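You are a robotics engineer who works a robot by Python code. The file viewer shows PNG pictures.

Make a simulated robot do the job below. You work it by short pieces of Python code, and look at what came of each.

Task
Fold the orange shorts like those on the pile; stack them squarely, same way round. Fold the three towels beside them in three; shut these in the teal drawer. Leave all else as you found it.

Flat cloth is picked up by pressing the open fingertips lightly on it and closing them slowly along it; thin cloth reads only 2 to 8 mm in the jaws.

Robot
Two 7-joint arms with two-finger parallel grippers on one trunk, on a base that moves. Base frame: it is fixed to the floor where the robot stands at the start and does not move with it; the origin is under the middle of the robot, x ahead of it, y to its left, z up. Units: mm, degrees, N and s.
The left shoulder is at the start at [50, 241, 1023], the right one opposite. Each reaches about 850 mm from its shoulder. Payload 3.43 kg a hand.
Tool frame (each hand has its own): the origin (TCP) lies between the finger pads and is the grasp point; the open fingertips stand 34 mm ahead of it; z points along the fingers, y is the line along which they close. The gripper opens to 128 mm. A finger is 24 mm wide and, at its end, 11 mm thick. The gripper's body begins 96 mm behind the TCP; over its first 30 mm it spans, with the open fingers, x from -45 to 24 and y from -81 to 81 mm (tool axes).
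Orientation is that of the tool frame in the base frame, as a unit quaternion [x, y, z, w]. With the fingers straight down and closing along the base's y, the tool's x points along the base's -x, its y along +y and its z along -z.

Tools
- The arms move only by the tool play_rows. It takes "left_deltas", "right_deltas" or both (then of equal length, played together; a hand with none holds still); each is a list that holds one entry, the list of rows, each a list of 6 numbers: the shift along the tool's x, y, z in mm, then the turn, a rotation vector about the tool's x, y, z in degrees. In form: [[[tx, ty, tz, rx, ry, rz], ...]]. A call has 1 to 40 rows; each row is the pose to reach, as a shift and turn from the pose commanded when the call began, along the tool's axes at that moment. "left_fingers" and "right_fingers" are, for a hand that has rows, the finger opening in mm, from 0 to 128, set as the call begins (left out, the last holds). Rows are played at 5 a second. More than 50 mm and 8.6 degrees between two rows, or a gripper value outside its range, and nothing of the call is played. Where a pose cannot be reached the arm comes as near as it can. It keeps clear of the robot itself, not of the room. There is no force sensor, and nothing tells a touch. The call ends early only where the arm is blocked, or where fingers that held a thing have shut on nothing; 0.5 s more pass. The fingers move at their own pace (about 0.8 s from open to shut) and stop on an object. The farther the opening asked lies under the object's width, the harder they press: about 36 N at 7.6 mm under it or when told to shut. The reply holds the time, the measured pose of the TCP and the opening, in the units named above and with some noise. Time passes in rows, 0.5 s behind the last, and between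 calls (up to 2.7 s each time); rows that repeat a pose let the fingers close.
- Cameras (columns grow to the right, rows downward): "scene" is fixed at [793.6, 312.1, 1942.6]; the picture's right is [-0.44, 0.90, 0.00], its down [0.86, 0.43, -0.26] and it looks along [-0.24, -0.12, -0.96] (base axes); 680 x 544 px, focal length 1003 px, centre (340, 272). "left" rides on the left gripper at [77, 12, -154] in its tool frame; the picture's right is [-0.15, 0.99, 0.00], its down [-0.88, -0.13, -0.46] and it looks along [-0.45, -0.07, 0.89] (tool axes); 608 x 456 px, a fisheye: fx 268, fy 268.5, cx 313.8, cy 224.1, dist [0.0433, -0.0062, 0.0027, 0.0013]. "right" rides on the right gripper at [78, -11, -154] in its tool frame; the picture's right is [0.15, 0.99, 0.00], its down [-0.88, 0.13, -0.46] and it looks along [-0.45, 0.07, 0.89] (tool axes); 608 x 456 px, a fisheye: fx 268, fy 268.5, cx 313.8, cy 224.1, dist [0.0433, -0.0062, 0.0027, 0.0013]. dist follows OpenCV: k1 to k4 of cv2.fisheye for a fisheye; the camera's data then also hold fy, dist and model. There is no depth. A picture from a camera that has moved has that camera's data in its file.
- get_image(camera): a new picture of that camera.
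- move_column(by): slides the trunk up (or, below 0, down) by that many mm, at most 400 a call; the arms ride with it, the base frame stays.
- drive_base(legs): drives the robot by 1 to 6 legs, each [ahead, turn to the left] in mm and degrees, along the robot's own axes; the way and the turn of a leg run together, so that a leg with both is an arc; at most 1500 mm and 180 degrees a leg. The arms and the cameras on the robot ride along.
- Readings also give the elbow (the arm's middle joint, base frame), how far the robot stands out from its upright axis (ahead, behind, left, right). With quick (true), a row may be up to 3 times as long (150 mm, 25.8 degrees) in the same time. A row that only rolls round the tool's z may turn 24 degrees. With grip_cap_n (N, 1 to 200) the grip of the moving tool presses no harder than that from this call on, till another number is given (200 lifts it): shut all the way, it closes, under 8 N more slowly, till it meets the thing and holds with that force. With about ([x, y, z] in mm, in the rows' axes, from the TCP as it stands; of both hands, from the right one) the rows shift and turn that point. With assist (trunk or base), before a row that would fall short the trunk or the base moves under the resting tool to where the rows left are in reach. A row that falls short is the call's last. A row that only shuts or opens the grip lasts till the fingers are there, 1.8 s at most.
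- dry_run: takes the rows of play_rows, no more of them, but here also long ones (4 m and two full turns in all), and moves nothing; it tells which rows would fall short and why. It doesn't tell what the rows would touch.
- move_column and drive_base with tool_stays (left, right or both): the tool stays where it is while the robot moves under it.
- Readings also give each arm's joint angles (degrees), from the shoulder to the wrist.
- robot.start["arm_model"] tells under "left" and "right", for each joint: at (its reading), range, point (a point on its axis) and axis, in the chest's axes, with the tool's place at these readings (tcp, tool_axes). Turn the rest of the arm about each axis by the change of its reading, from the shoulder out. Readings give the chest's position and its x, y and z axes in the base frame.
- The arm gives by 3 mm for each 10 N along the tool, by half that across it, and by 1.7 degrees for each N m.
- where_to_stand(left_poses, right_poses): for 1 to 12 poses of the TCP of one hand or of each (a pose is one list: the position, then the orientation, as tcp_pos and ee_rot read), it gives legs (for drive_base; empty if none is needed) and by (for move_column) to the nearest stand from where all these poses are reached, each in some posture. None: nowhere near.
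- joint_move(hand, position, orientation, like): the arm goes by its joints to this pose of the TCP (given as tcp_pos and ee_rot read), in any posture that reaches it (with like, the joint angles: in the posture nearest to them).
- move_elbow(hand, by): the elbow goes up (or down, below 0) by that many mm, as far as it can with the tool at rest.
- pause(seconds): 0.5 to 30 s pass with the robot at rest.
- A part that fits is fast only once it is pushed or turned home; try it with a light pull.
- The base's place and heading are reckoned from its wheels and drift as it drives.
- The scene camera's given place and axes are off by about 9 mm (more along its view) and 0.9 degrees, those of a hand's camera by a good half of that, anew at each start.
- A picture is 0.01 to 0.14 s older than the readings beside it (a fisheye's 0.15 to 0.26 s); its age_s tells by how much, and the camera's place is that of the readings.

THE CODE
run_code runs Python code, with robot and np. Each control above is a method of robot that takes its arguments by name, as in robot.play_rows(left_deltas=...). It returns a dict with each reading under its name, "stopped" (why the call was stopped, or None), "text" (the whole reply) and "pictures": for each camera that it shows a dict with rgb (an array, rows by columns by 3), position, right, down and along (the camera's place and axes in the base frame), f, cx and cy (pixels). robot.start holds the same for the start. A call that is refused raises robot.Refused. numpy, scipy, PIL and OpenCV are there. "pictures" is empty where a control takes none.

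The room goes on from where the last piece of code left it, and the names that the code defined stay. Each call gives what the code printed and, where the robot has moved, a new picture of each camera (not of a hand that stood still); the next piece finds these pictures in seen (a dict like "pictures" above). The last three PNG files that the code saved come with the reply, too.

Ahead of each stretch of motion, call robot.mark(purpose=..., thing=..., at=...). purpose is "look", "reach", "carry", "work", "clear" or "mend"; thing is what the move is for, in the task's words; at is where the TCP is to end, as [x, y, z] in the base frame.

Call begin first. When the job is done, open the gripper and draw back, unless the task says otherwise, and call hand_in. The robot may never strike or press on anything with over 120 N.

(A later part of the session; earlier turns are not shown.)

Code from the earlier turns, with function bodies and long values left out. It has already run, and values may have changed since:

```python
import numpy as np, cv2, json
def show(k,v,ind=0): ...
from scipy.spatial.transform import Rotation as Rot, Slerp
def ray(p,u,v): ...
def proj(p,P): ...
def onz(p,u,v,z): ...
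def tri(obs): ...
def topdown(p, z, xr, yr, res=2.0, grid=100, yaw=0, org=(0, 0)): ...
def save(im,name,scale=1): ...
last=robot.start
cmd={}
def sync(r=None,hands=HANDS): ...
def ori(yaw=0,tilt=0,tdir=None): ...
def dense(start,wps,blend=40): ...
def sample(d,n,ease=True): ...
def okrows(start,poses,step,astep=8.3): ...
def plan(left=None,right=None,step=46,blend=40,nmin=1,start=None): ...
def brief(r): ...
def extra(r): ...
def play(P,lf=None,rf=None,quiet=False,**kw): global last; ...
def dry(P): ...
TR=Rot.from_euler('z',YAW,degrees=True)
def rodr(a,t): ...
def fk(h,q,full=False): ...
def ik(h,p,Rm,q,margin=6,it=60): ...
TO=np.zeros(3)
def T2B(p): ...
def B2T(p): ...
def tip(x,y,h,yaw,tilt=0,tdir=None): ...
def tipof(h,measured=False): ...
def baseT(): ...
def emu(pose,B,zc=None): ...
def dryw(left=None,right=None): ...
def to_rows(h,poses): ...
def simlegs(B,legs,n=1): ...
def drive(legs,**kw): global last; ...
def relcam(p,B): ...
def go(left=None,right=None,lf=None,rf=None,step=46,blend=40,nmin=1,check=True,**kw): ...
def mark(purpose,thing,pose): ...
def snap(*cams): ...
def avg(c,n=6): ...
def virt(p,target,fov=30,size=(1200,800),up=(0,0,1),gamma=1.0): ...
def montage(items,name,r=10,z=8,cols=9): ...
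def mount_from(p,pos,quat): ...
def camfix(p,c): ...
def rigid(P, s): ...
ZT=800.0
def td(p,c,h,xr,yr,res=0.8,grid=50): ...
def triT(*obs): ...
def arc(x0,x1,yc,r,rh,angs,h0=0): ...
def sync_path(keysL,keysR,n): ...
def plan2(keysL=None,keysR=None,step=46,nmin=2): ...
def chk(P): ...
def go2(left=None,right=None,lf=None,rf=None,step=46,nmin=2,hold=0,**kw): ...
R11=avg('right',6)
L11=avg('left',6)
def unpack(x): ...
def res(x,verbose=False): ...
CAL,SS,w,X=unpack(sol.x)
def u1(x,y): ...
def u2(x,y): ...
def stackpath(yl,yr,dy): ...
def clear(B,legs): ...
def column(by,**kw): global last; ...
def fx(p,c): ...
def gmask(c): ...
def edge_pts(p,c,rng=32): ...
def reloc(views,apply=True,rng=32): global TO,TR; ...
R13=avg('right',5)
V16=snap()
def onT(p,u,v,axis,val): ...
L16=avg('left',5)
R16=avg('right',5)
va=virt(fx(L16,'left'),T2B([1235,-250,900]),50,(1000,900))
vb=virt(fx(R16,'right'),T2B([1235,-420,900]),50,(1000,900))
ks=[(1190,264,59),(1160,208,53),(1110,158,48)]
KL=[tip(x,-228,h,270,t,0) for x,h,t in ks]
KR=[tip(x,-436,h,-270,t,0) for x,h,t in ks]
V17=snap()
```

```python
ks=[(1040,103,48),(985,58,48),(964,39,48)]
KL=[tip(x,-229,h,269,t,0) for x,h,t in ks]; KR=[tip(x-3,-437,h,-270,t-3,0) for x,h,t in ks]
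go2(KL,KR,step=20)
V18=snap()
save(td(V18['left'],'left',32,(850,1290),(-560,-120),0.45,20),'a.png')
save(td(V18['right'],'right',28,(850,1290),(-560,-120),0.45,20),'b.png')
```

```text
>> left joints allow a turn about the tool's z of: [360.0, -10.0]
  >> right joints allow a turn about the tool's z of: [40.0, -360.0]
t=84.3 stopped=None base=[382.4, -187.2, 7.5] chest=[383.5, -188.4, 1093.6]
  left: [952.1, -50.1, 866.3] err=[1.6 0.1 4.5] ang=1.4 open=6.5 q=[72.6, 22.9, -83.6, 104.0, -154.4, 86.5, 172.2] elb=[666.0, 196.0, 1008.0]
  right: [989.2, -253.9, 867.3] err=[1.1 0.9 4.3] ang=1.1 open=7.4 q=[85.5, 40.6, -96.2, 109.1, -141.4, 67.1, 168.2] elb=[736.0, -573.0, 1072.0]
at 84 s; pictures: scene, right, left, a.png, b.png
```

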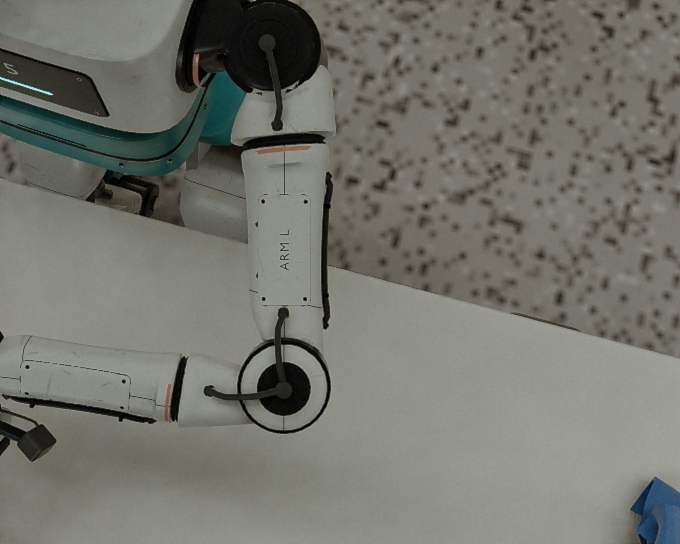

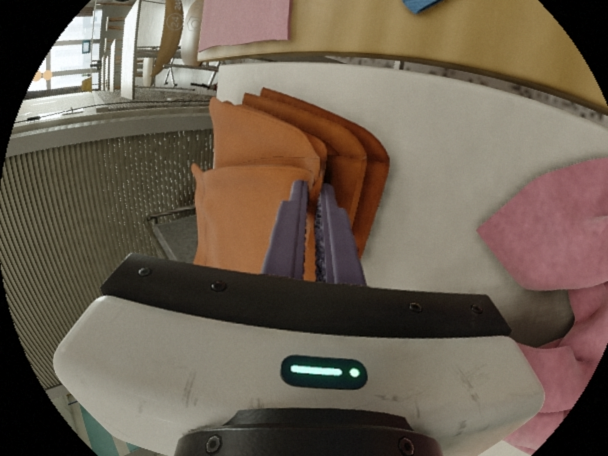

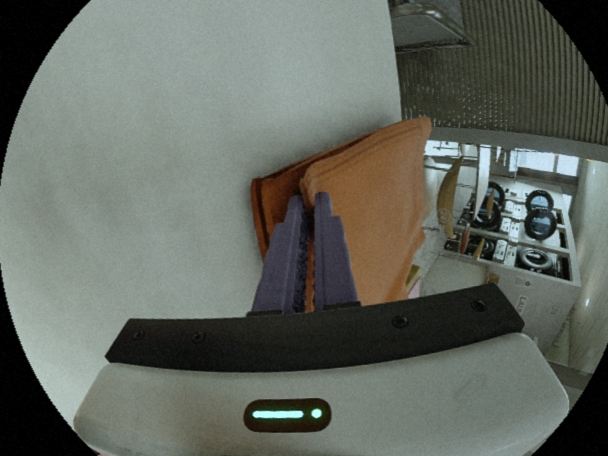

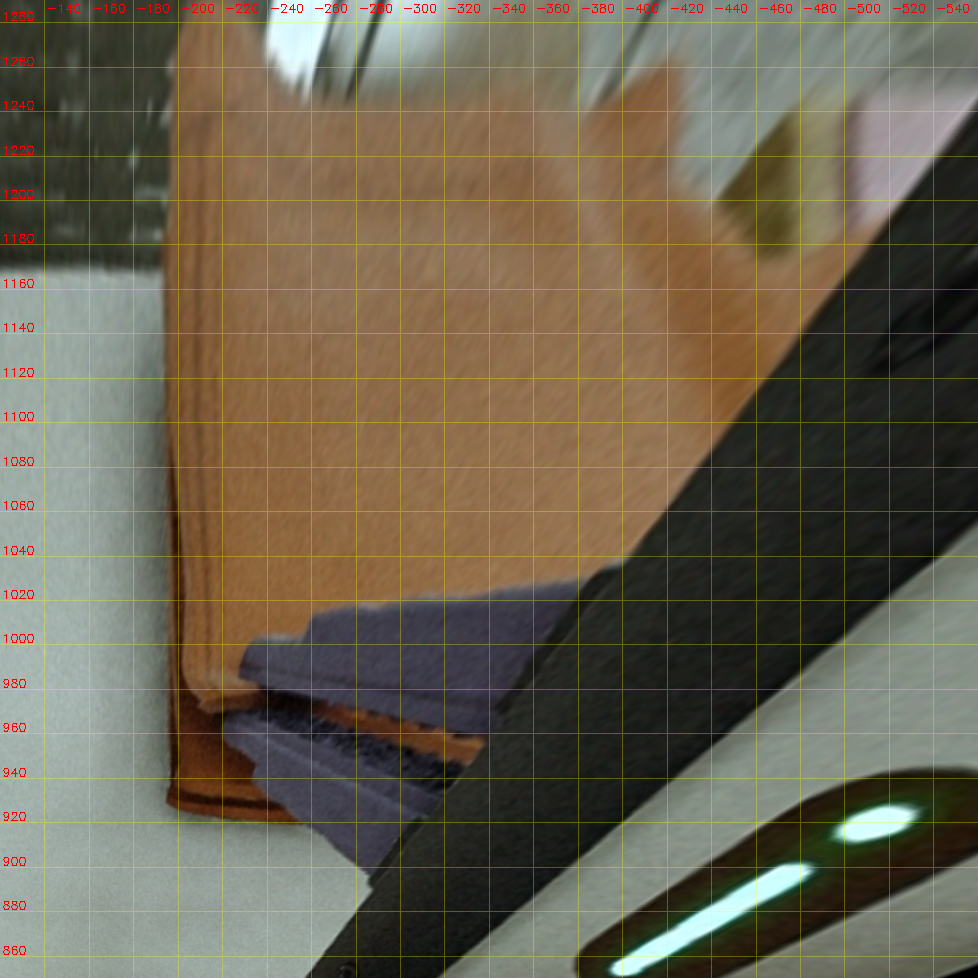

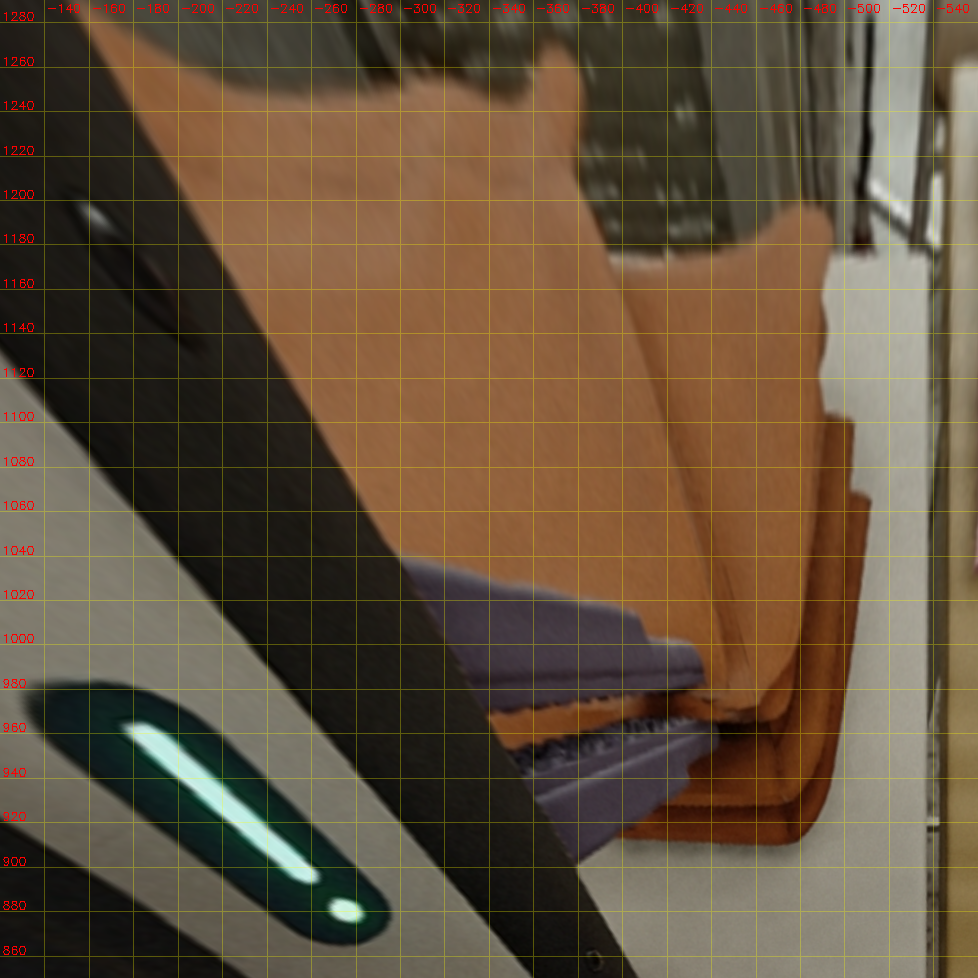

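```python
l,r_=fx(V18['left'],'left'),fx(V18['right'],'right')
def via(p,x,y,h): return (p,*proj(p,T2B([x,y,ZT+h]))[0])
print('waistR',triT(via(l,1262,-421,32),via(r_,1270,-370,28)))
for h in (34,40,46): print(h,'edge',onT(*via(l,1243,-290,32),2,h),onT(*via(r_,1250,-290,28),2,h),'hem',onT(*via(r_,1175,-440,28),2,h-6),'waistL',onT(l,429,116,2,h+8))
print(tipof('left',True),tipof('right',True))
```

```text
waistR (array([1210.9, -388.6,   49.3]), [0.2, 0.2])
34 edge [1237.3 -288.    34. ] [1233.9 -298.3   34. ] hem [1175. -440.   28.] waistL [1254.4 -197.5   42. ]
40 edge [1220.6 -282.3   40. ] [1217.9 -306.6   40. ] hem [1161.8 -442.6   34. ] waistL [1235.9 -195.4   48. ]
46 edge [1203.8 -276.6   46. ] [1201.9 -314.9   46. ] hem [1148.6 -445.3   40. ] waistL [1217.4 -193.4   54. ]
[ 966.1 -229.3   44.1] [ 962.7 -436.    43.7]
at 84 s; pictures: none, as the robot has not moved
```

```python
gl=tip(958,-229,52,268,47,0); gr=tip(955,-437,52,-269,44,0)
go2([gl],[gr],step=10,quiet=True)
mark('clear','the orange shorts',tip(830,-200,260,225,25,0))
play({'left':[gl]*2,'right':[gr]*2},lf=27,rf=27,quiet=True)
go2([tip(935,-229,70,267,46,0),tip(895,-222,110,258,40,0),tip(900,-200,260,215,28,0)],
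    [tip(932,-437,70,-268,43,0),tip(890,-437,110,-258,38,0),tip(800,-450,260,-205,20,0)],lf=70,rf=70,step=36)
L19=avg('left',5); R19=avg('right',5)
save(td(L19,'left',38,(850,1290),(-560,-120),0.45,20),'a.png')
save(td(R19,'right',38,(850,1290),(-560,-120),0.45,20),'b.png')
```

```text
>> left joints allow a turn about the tool's z of: [360.0, -10.0]
  >> right joints allow a turn about the tool's z of: [40.0, -360.0]
  >> left joints allow a turn about the tool's z of: [360.0, -10.0]
  >> right joints allow a turn about the tool's z of: [40.0, -360.0]
  >> left joints allow a turn about the tool's z of: [270.0, -70.0]
  >> right joints allow a turn about the tool's z of: [80.0, -260.0]
t=93.6 stopped=None base=[382.4, -187.2, 7.5] chest=[384.0, -188.4, 1093.4]
  left: [891.1, -31.4, 1090.1] err=[-0.2  0.7  0.1] ang=0.3 open=69.8 q=[109.6, 23.9, -77.1, 93.5, -97.6, 101.3, 105.7] elb=[657.0, 201.0, 1195.0]
  right: [844.5, -295.5, 1092.3] err=[-0.2  0.2  0.4] ang=0.3 open=70.1 q=[117.2, 42.4, -80.0, 108.8, -79.6, 101.3, 89.6] elb=[704.0, -585.0, 1207.0]
at 94 s; pictures: scene, right, left, a.png, b.png
```

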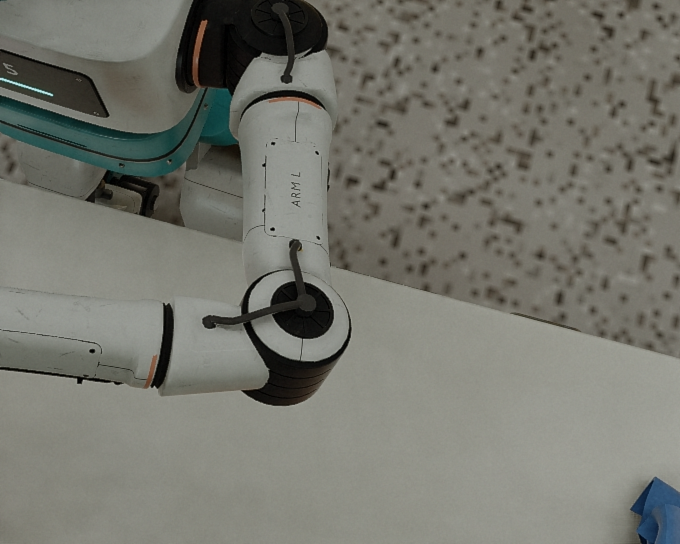

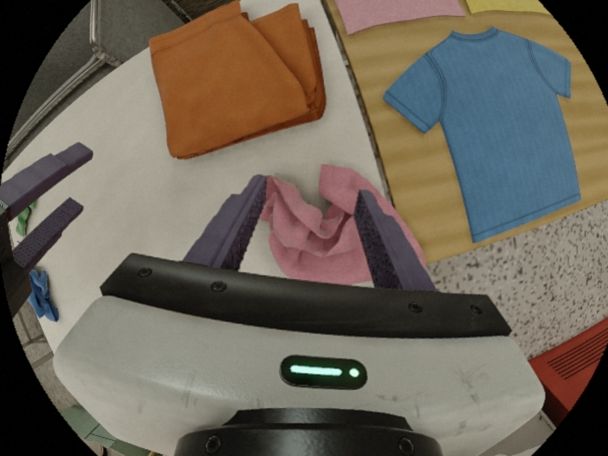

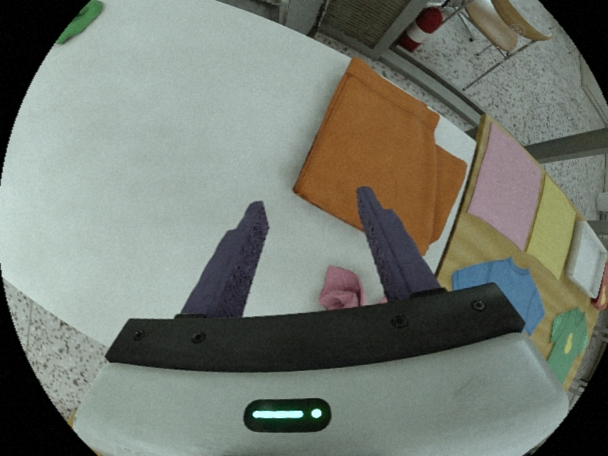

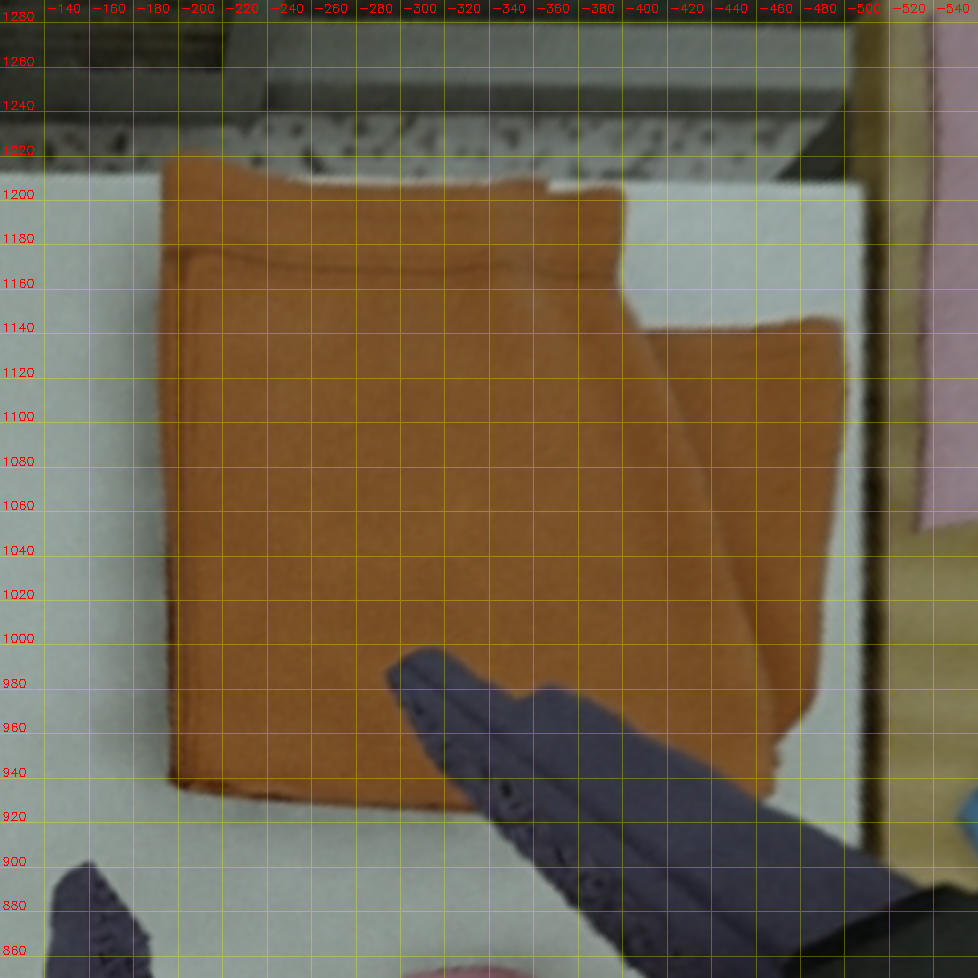

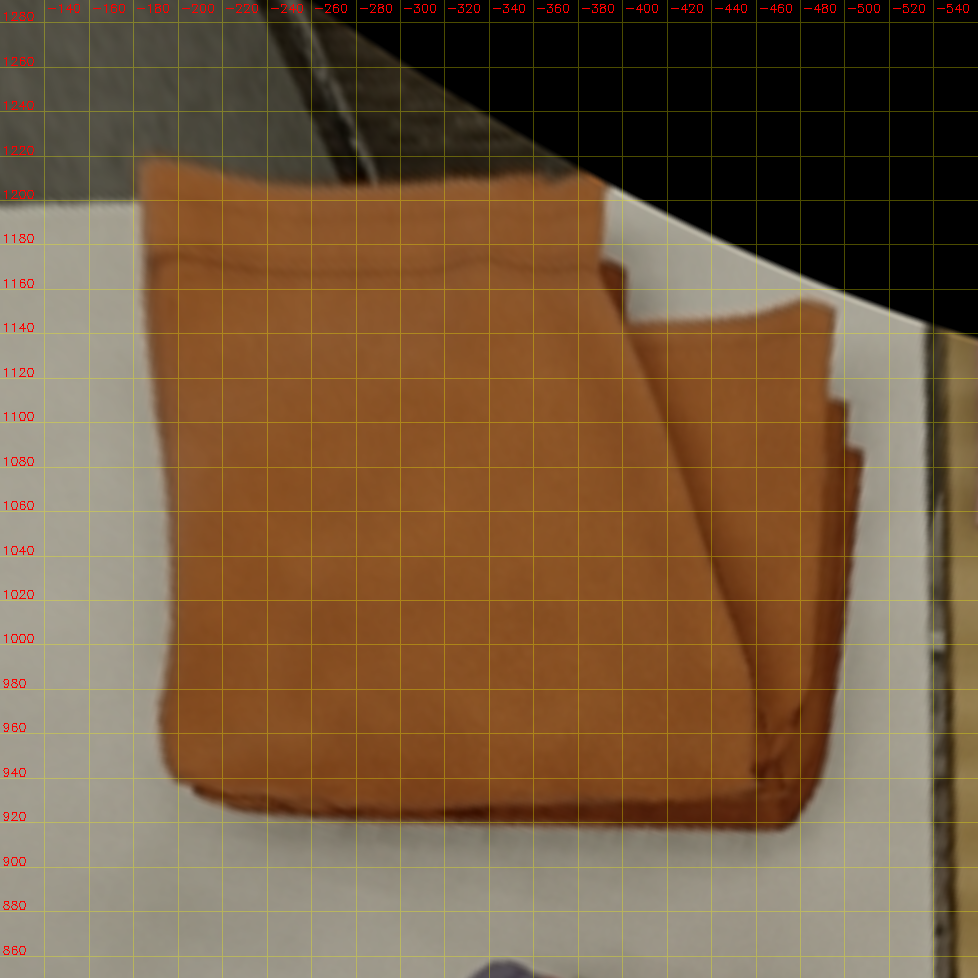

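```python
tg=T2B([740,-450,815]); up=T2B([1,0,0])-TO
ims=[virt(fx(p,c),tg,f,(700,600),up=up,gamma=0.85)['rgb'] for p,c,f in ((R19,'right',50),(R13,'right',46),(L19,'left',42))]
Rold=(TR,TO); TR=Rot.from_euler('z',11+SS[2][2],degrees=True); TO=np.r_[SS[2][:2],0]
tg=T2B([740,-450,815])
ims+= [virt(fx(p,c),tg,f,(700,600),up=up,gamma=0.85)['rgb'] for p,c,f in ((R11,'right',48),)]
t1=td(R11,'right',8,(560,920),(-660,-260),0.4,20); t2=td(L11,'left',8,(560,920),(-660,-260),0.4,20)
TR,TO=Rold
save(np.vstack([np.hstack(ims[:2]),np.hstack(ims[2:])]),'a.png'); save(t1,'b.png'); save(t2,'c.png')
```

```text
at 94 s; pictures: a.png, b.png, c.png
```

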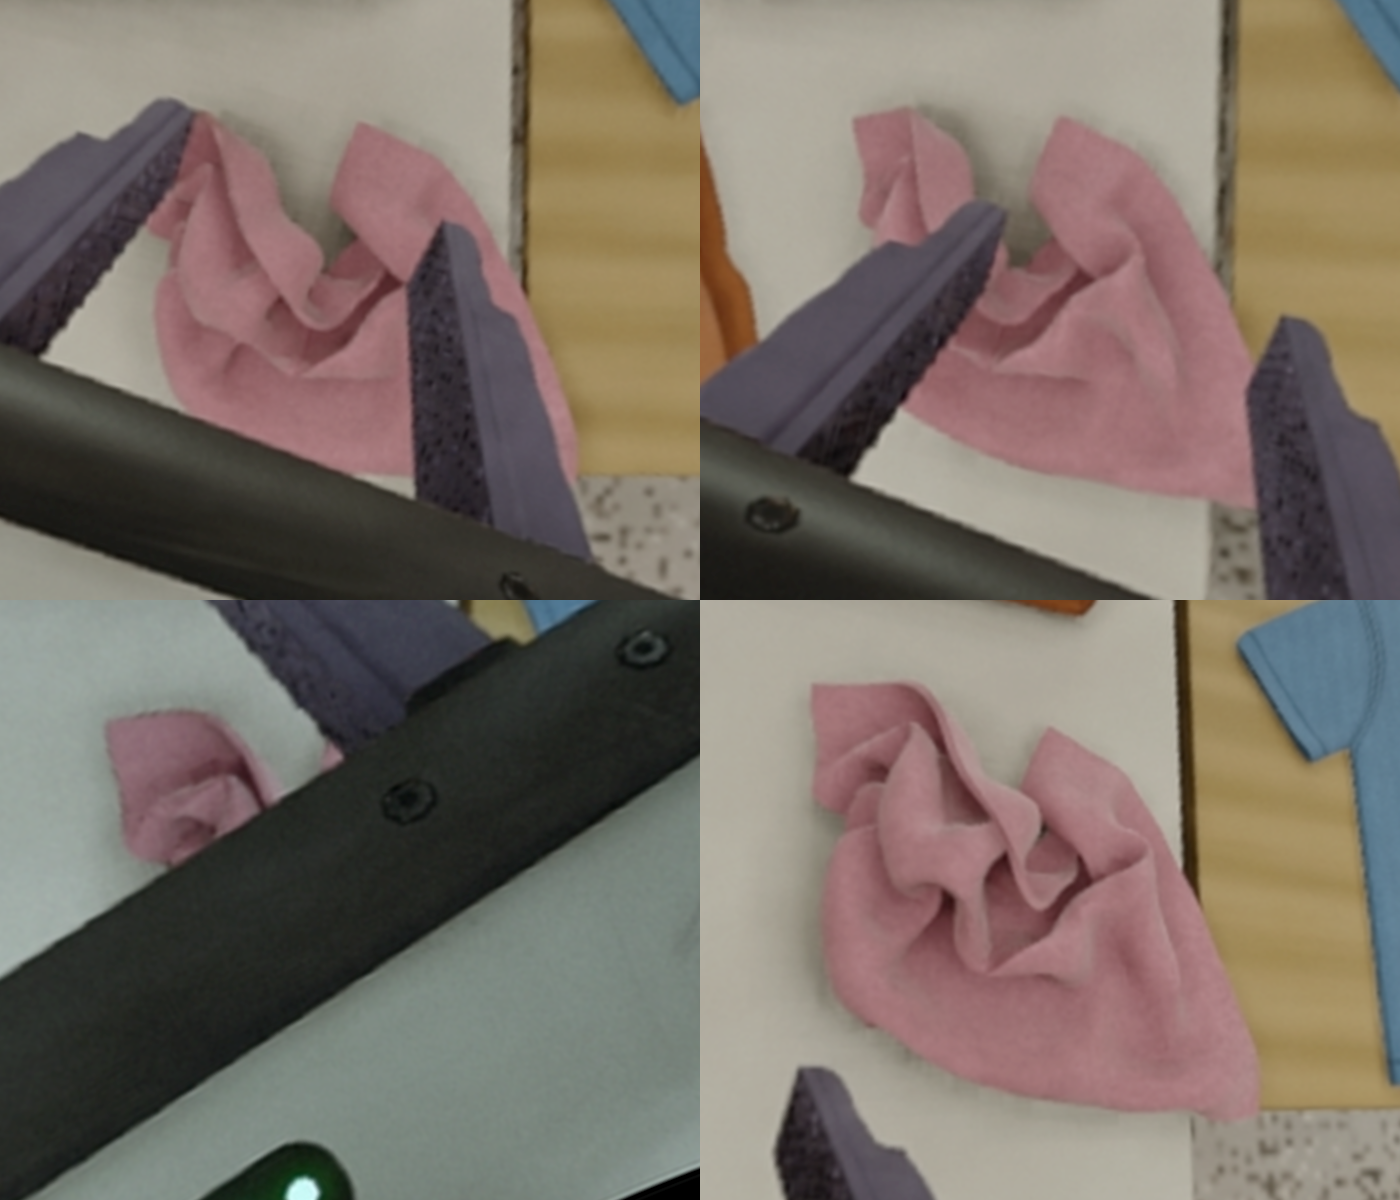

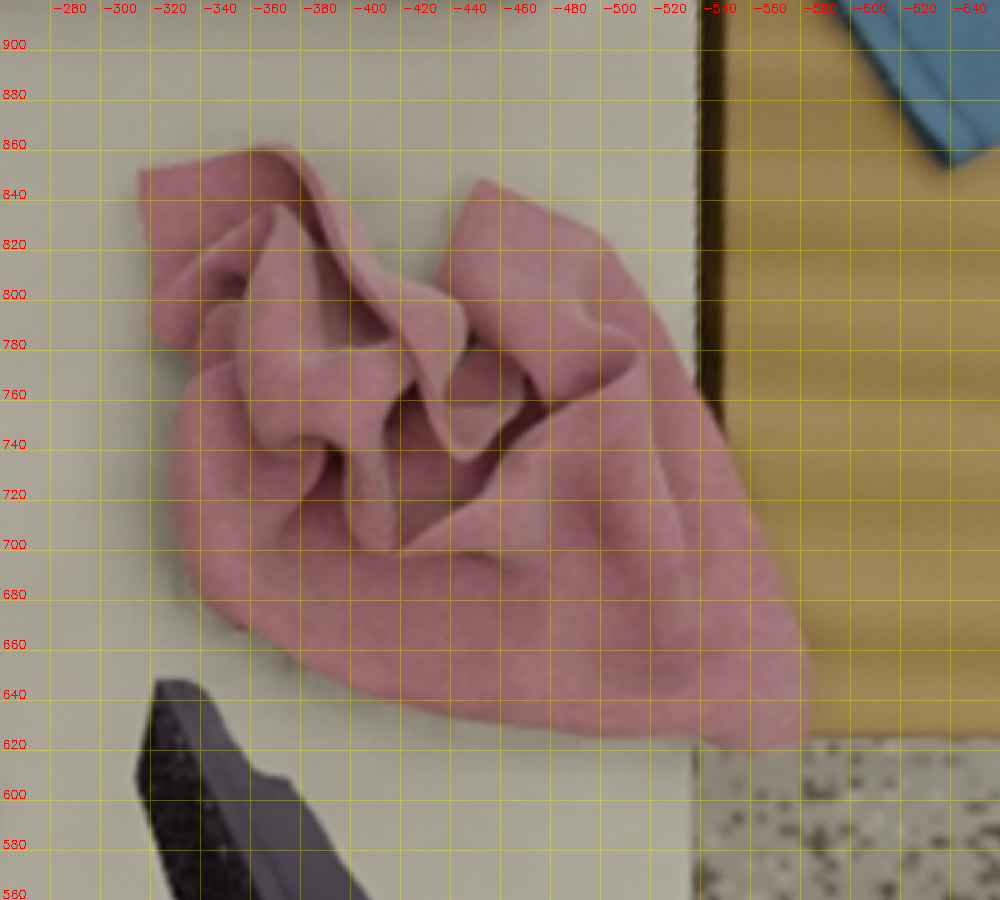

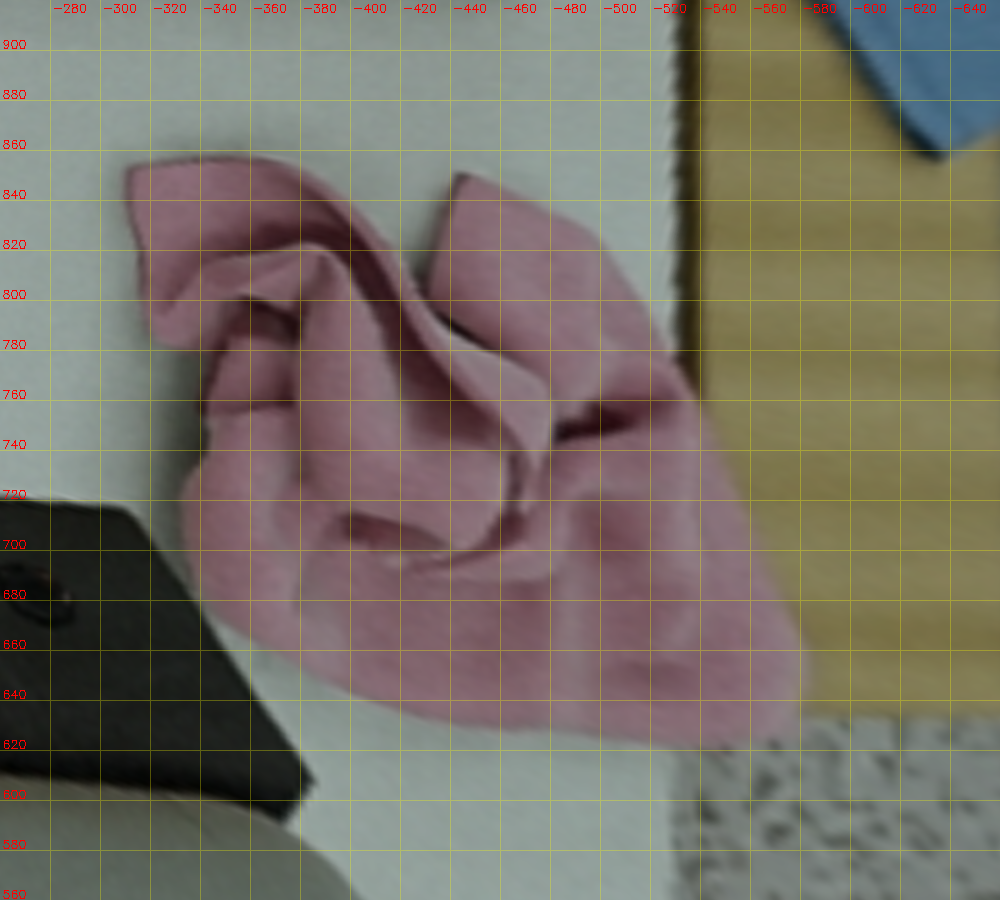

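```python
gl=tip(838,-336,65,142)
mark('reach','the pink towel: first corner',gl)
go2([tip(870,-270,170,175,12,0),gl],[tip(790,-540,240,-160,12,0),tip(790,-620,190,-120,0,0)],lf=36,rf=40)
L20=avg('left',5); R20=avg('right',5)
upT=lambda: TR.apply([1,0,0])
save(virt(fx(L20,'left'),T2B([825,-350,810]),45,(900,800),up=upT(),gamma=0.85)['rgb'],'a.png')
save(td(L20,'left',3,(720,900),(-520,-280),0.25,20),'b.png')
save(td(R20,'right',3,(560,920),(-660,-260),0.4,20),'c.png')
```

```text
>> left joints allow a turn about the tool's z of: [200.0, -130.0]
  >> right joints allow a turn about the tool's z of: [200.0, -140.0]
t=96.7 stopped=None base=[382.4, -187.2, 7.5] chest=[383.8, -188.5, 1093.8]
  left: [871.1, -174.3, 898.8] err=[-0.7  0.1 -0.2] ang=0.1 open=35.8 q=[92.0, -0.1, -84.9, 68.9, -90.0, 95.5, 34.3] elb=[711.0, 78.0, 1106.0]
  right: [878.5, -462.2, 1024.0] err=[0.1 0.1 0. ] ang=0.3 open=40.0 q=[111.7, 58.1, -89.2, 93.3, -76.8, 108.6, -25.9] elb=[666.0, -649.0, 1161.0]
at 97 s; pictures: scene, right, left, a.png, b.png, c.png
```

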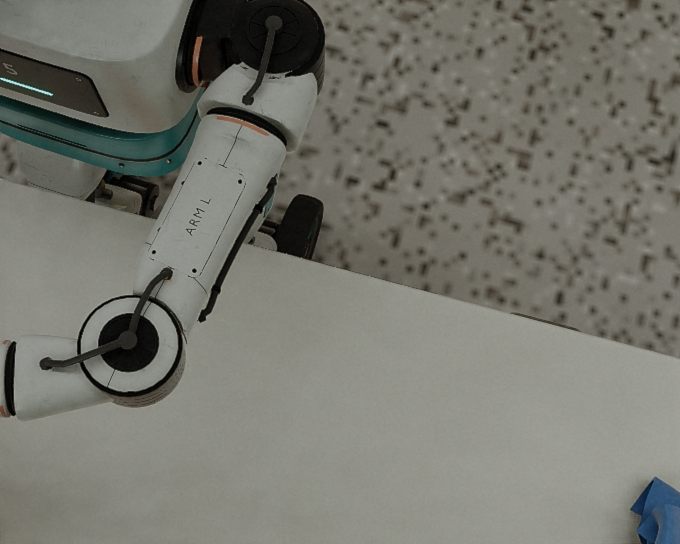

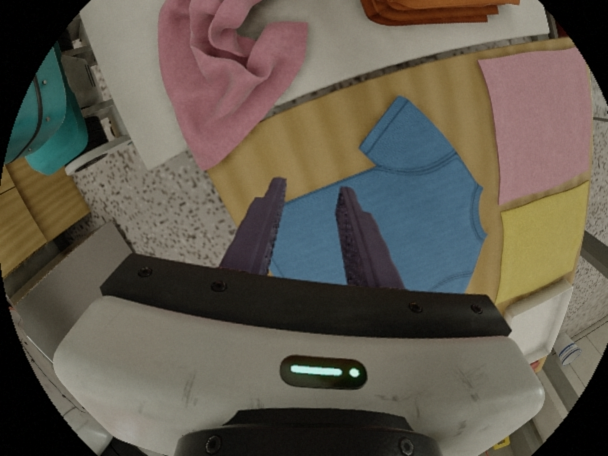

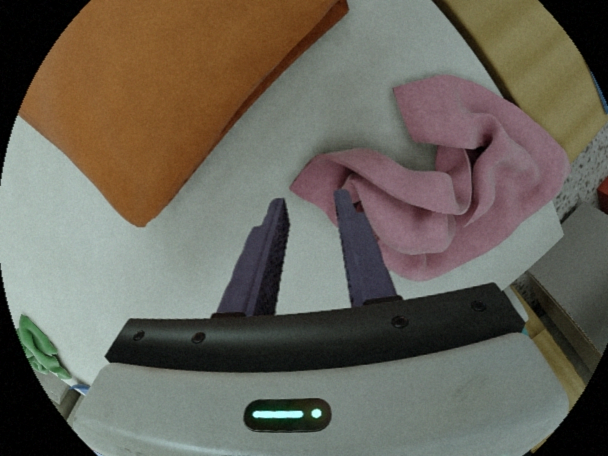

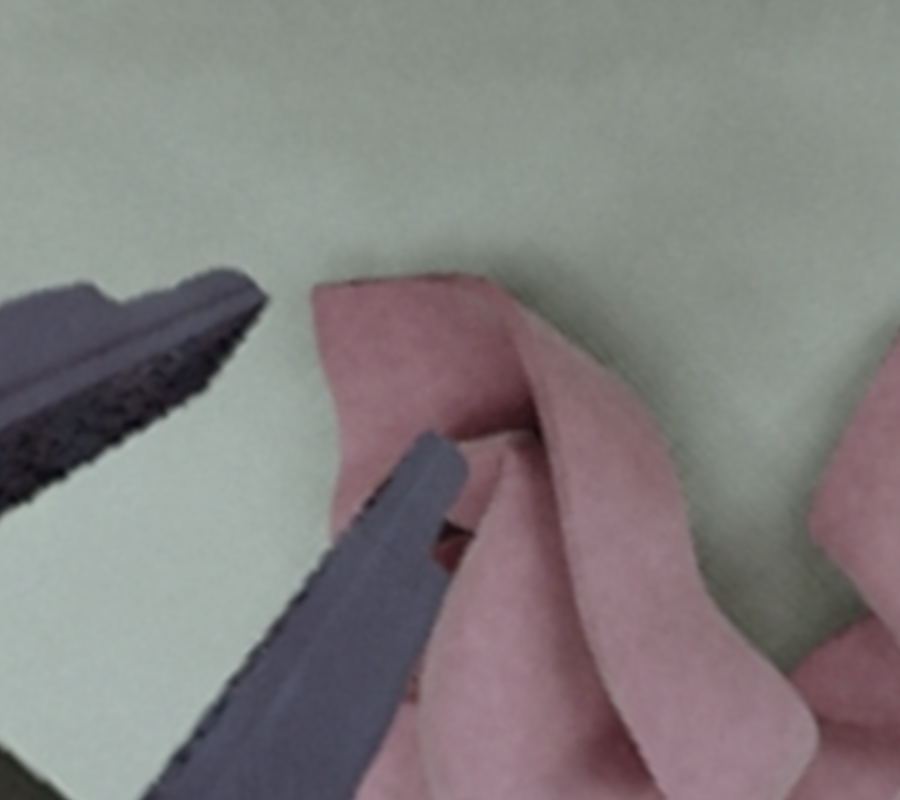

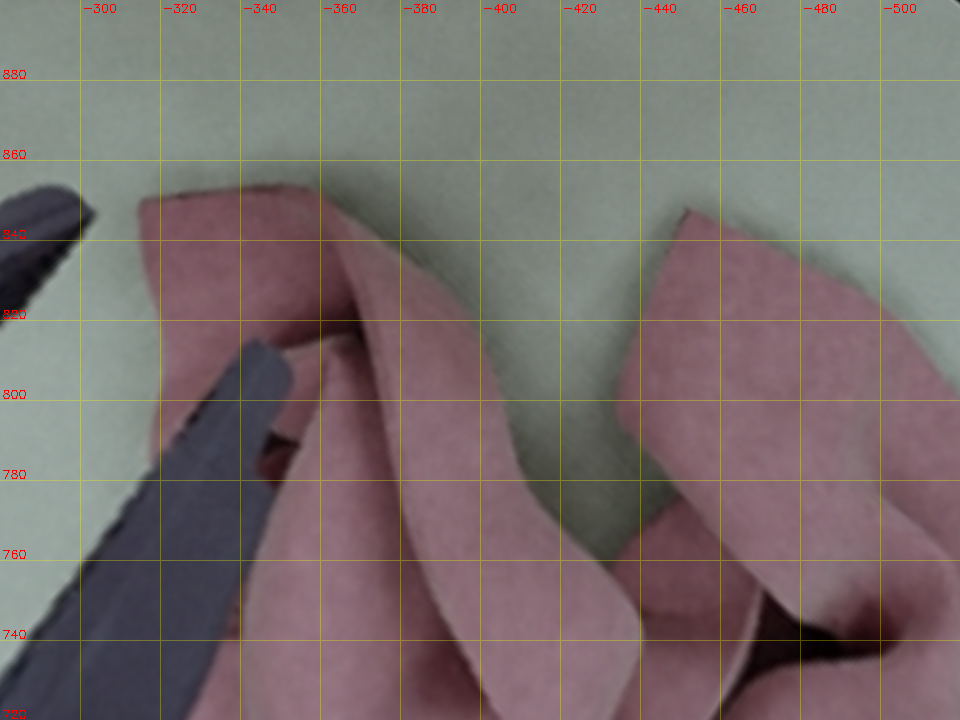

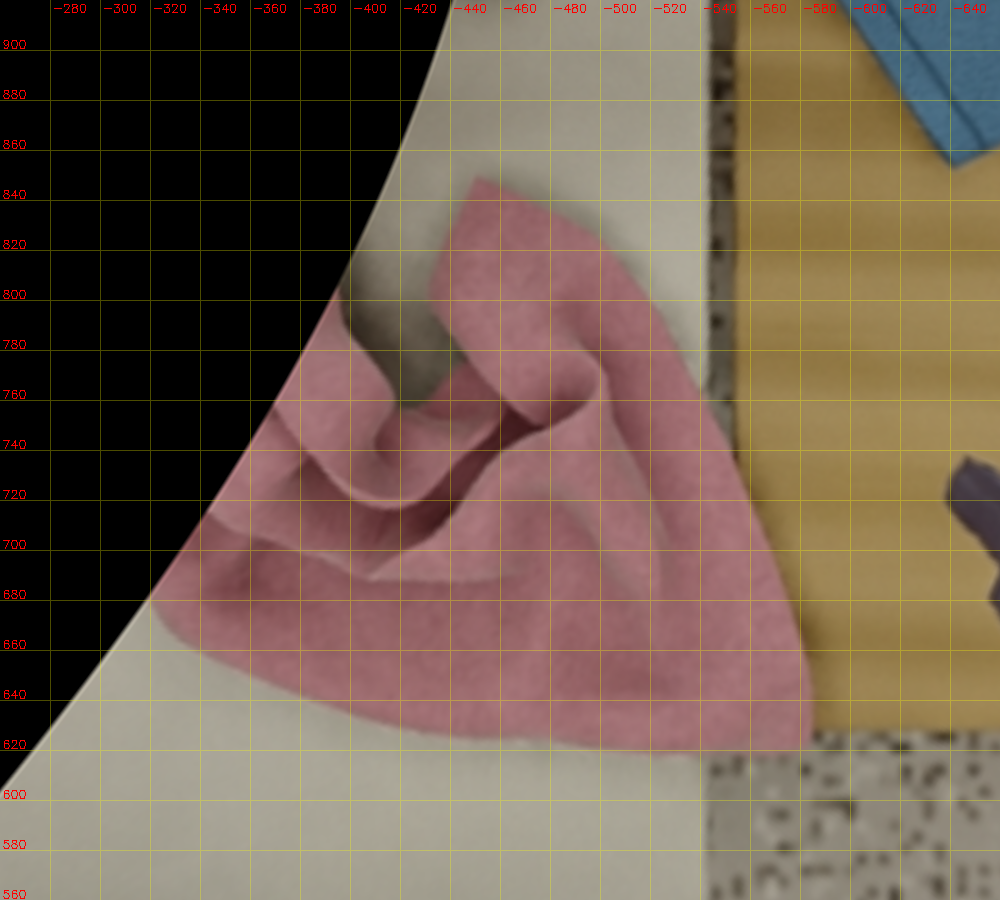

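```python
def pinch(h,g,cap=20,n=4,step=16,via=()):
    kw={h:list(via)+[g]}
    go2(step=step,quiet=True,**kw)
    e=np.array(last[h+'_tcp_pos'])-cmd[h][0]; print('press err',e)
    return play({h:[g]*n},grip_cap_n=cap,**{h[0]+'f':0})
gl=tip(837.5,-331.5,0.5,141)
pinch('left',gl)
L21=avg('left',3)
save(L21['rgb'][110:300,190:430],'a.png',4)
```

```text
>> left joints allow a turn about the tool's z of: [200.0, -140.0]
press err [-0.1 -0.6  8.2]
  >> left joints allow a turn about the tool's z of: [200.0, -140.0]
t=101.1 stopped=None base=[382.4, -187.3, 7.5] chest=[382.7, -188.7, 1093.9]
  left: [869.0, -173.7, 842.8] err=[-1.5 -3.7  8.3] ang=0.8 open=0.0 q=[86.6, 1.0, -88.1, 70.3, -93.3, 90.0, 33.5] elb=[710.0, 84.0, 1076.0]
  right: [877.5, -462.3, 1024.8] err=[-0.9  0.   0.8] ang=0.1 open=40.0 q=[111.8, 58.2, -89.2, 93.4, -76.8, 108.6, -25.8] elb=[666.0, -649.0, 1161.0]
at 101 s; pictures: scene, left, a.png
```

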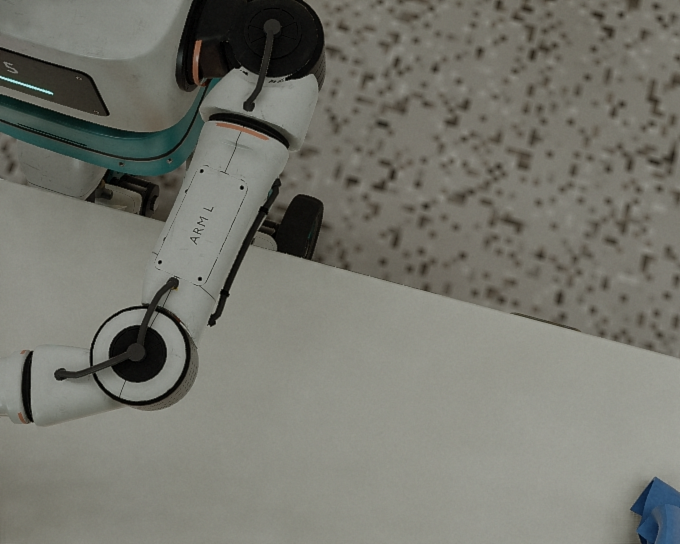

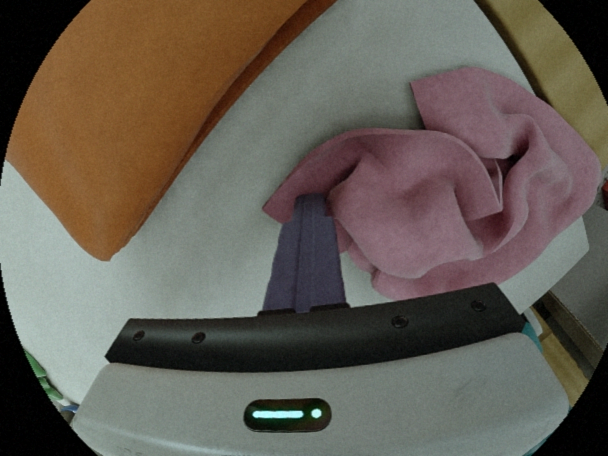

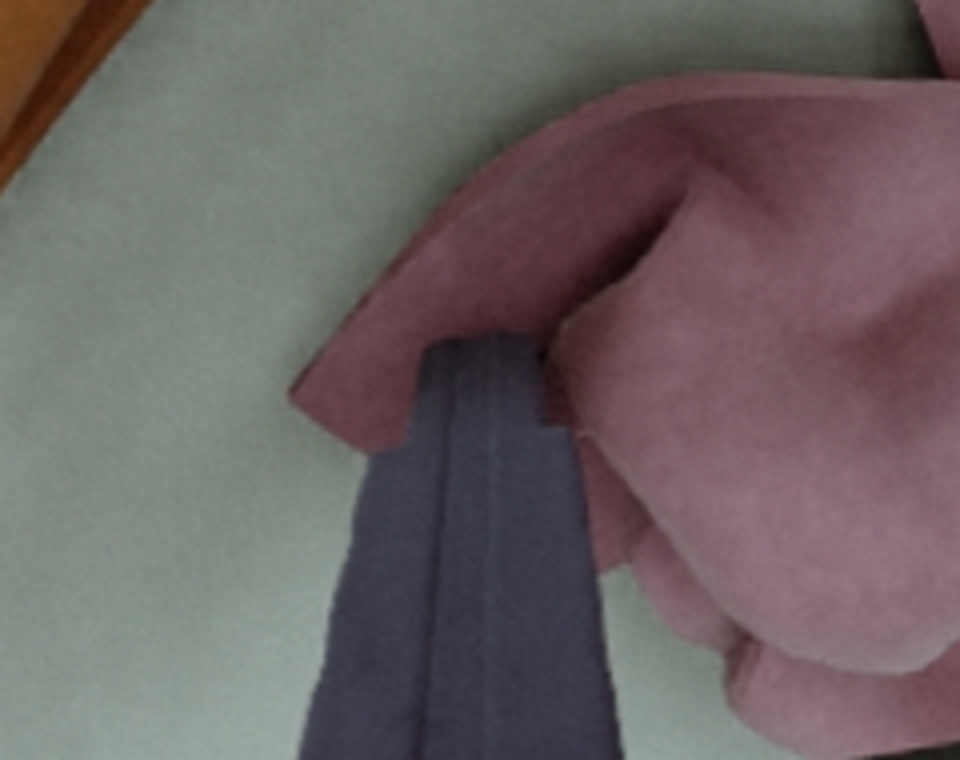

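```python
c=onT(fx(L21,'left'),262.7,209,2,3); print(c,tipof('left',True))
u=np.array([np.cos(np.radians(-129)),np.sin(np.radians(-129))]); m=c[:2]+20*u; print(m)
mark('mend','the pink towel: first corner',tip(*m,0.5,141))
t0=tipof('left',True)
go2([tip(t0[0],t0[1],19,141),tip(m[0]+2,m[1]+2,17,141),tip(*m,5,141)],step=10,quiet=True)
print(np.array(last['left_tcp_pos'])-cmd['left'][0])
play({'left':[tip(*m,5,141)]*2},lf=32)
L21=avg('left',3)
save(L21['rgb'][110:300,190:430],'a.png',4)
```

```text
[ 860.7 -305.6    3. ] [ 835.2 -335.3    8.8]
[ 848.1 -321.1]
  >> left joints allow a turn about the tool's z of: [200.0, -140.0]
[-0.3 -0.1  0.5]
  >> left joints allow a turn about the tool's z of: [200.0, -140.0]
t=104.1 stopped=None base=[382.4, -187.2, 7.5] chest=[383.9, -188.4, 1093.8]
  left: [878.7, -157.9, 839.8] err=[-0.3 -0.1  0.8] ang=0.2 open=32.0 q=[86.7, 2.2, -88.6, 69.7, -93.7, 90.1, 31.7] elb=[710.0, 91.0, 1077.0]
  right: [878.5, -462.1, 1024.3] err=[0.1 0.2 0.3] ang=0.1 open=40.0 q=[111.8, 58.1, -89.2, 93.4, -76.8, 108.6, -25.8] elb=[666.0, -649.0, 1161.0]
at 104 s; pictures: scene, left, a.png
```

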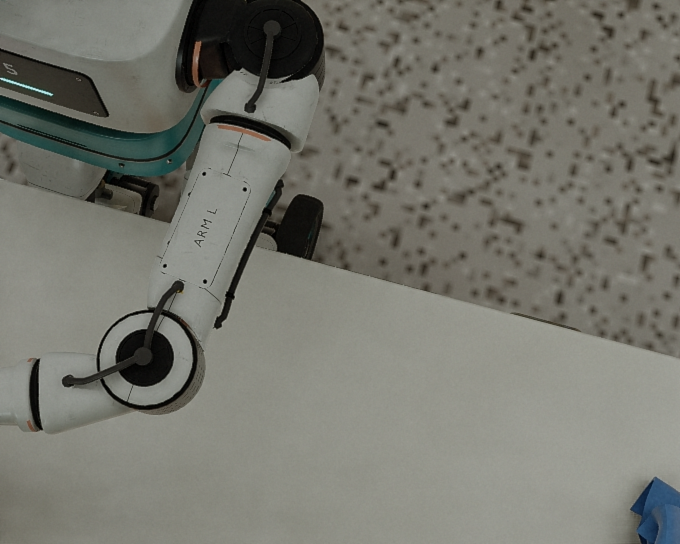

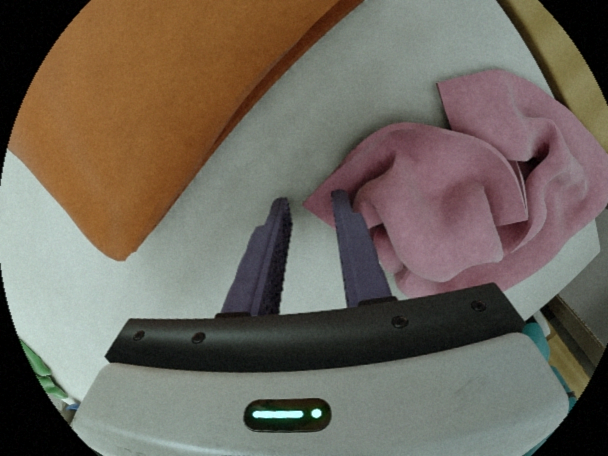

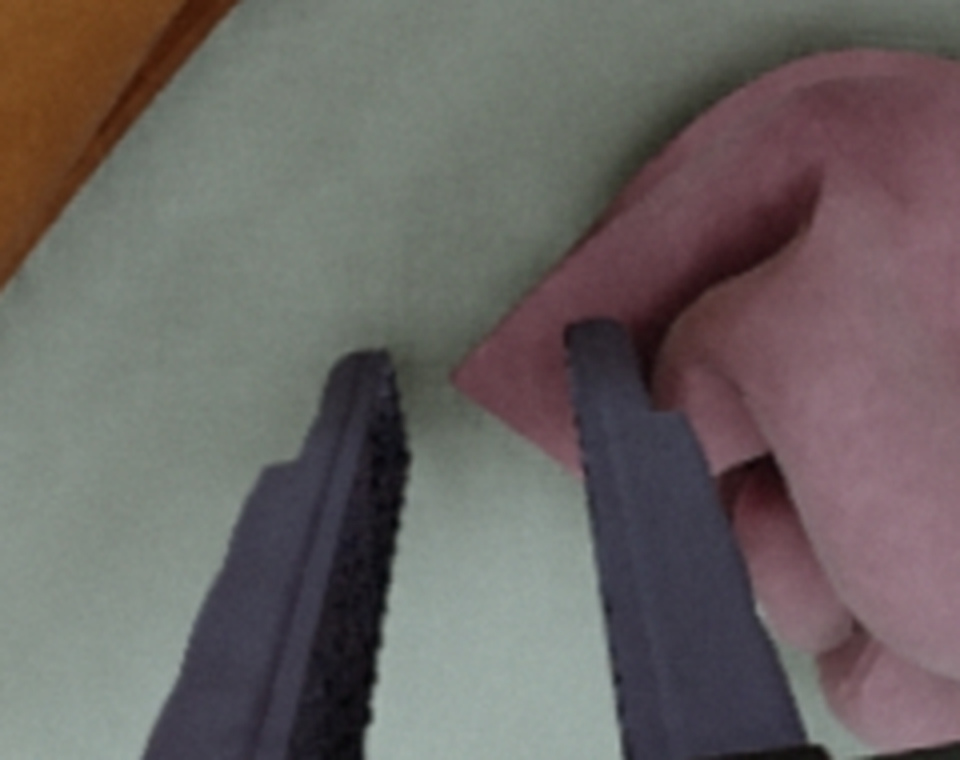

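```python
m2=m+2*u
gl=tip(*m2,-0.5,141,4,-129)
pinch('left',gl,cap=20,step=10)
L21=avg('left',3)
save(L21['rgb'][110:300,190:430],'a.png',4)
```

```text
>> left joints allow a turn about the tool's z of: [200.0, -140.0]
press err [0.2 1.1 3.1]
  >> left joints allow a turn about the tool's z of: [200.0, -140.0]
t=107.2 stopped=None base=[382.4, -187.2, 7.5] chest=[383.4, -188.5, 1093.8]
  left: [878.8, -158.2, 837.2] err=[-0.3 -0.7  3.8] ang=0.6 open=2.6 q=[85.2, 3.9, -86.7, 68.9, -91.7, 88.7, 29.1] elb=[708.0, 100.0, 1069.0]
  right: [878.1, -462.2, 1024.5] err=[-0.3  0.1  0.5] ang=0.1 open=40.0 q=[111.8, 58.2, -89.2, 93.4, -76.8, 108.6, -25.8] elb=[666.0, -649.0, 1161.0]
at 107 s; pictures: scene, left, a.png
```

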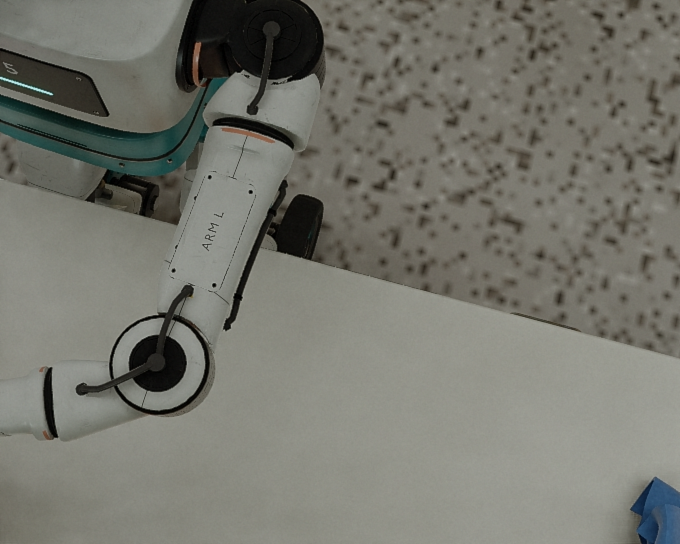

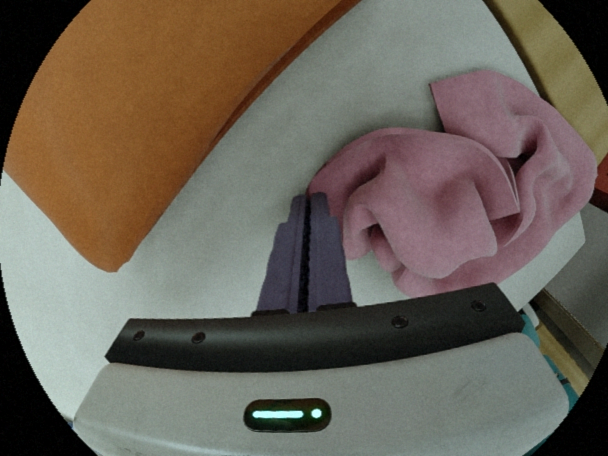

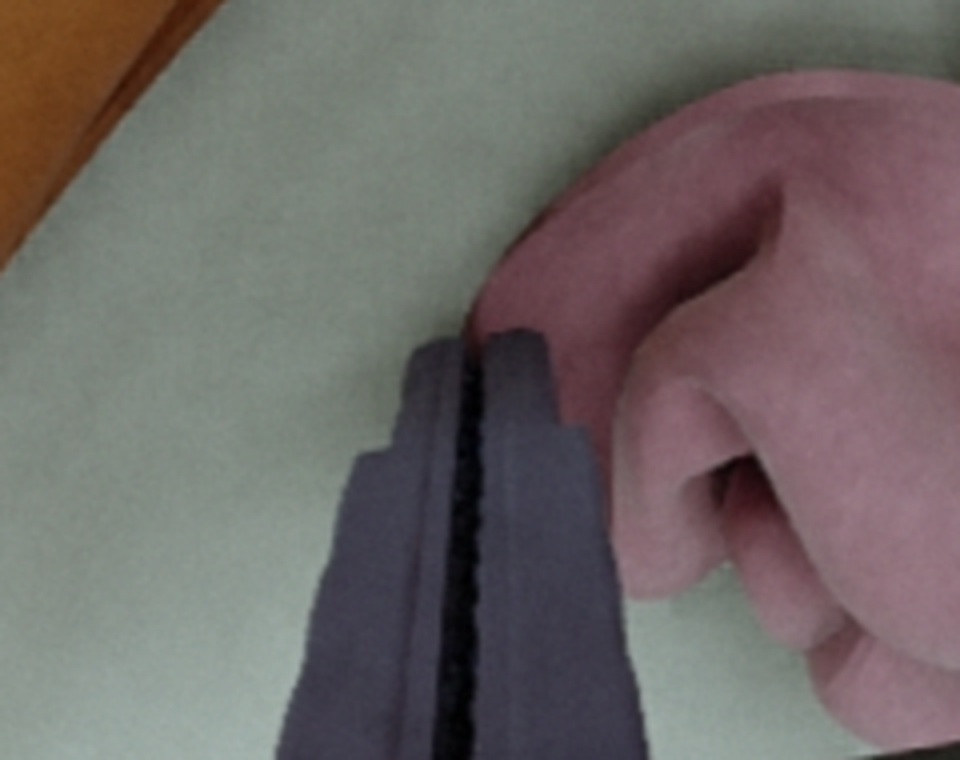

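```python
gl=tip(840,-200,95,138); gr=tip(828,-462,70,-68)
mark('reach','the pink towel: second corner',gr)
go2([tip(848,-305,45,141),gl],[tip(805,-590,170,-100),gr],rf=36,step=36,grip_cap_n=60)
L22=avg('left',3); R22=avg('right',5)
save(td(R22,'right',3,(700,920),(-560,-240),0.3,20),'a.png')
```

```text
>> left joints allow a turn about the tool's z of: [200.0, -140.0]
  >> right joints allow a turn about the tool's z of: [230.0, -110.0]
t=109.8 stopped=None base=[382.4, -187.3, 7.5] chest=[383.9, -188.4, 1092.3]
  left: [847.8, -40.0, 929.1] err=[-0.3  0.4  0.1] ang=0.2 open=2.3 q=[94.0, 23.6, -82.4, 89.1, -86.5, 99.4, 27.2] elb=[676.0, 201.0, 1115.0]
  right: [885.8, -298.9, 904.0] err=[-0.   1.1  0. ] ang=0.4 open=36.1 q=[97.6, 38.1, -91.8, 95.3, -83.8, 92.7, -58.2] elb=[741.0, -561.0, 1126.0]
at 110 s; pictures: scene, right, left, a.png
```

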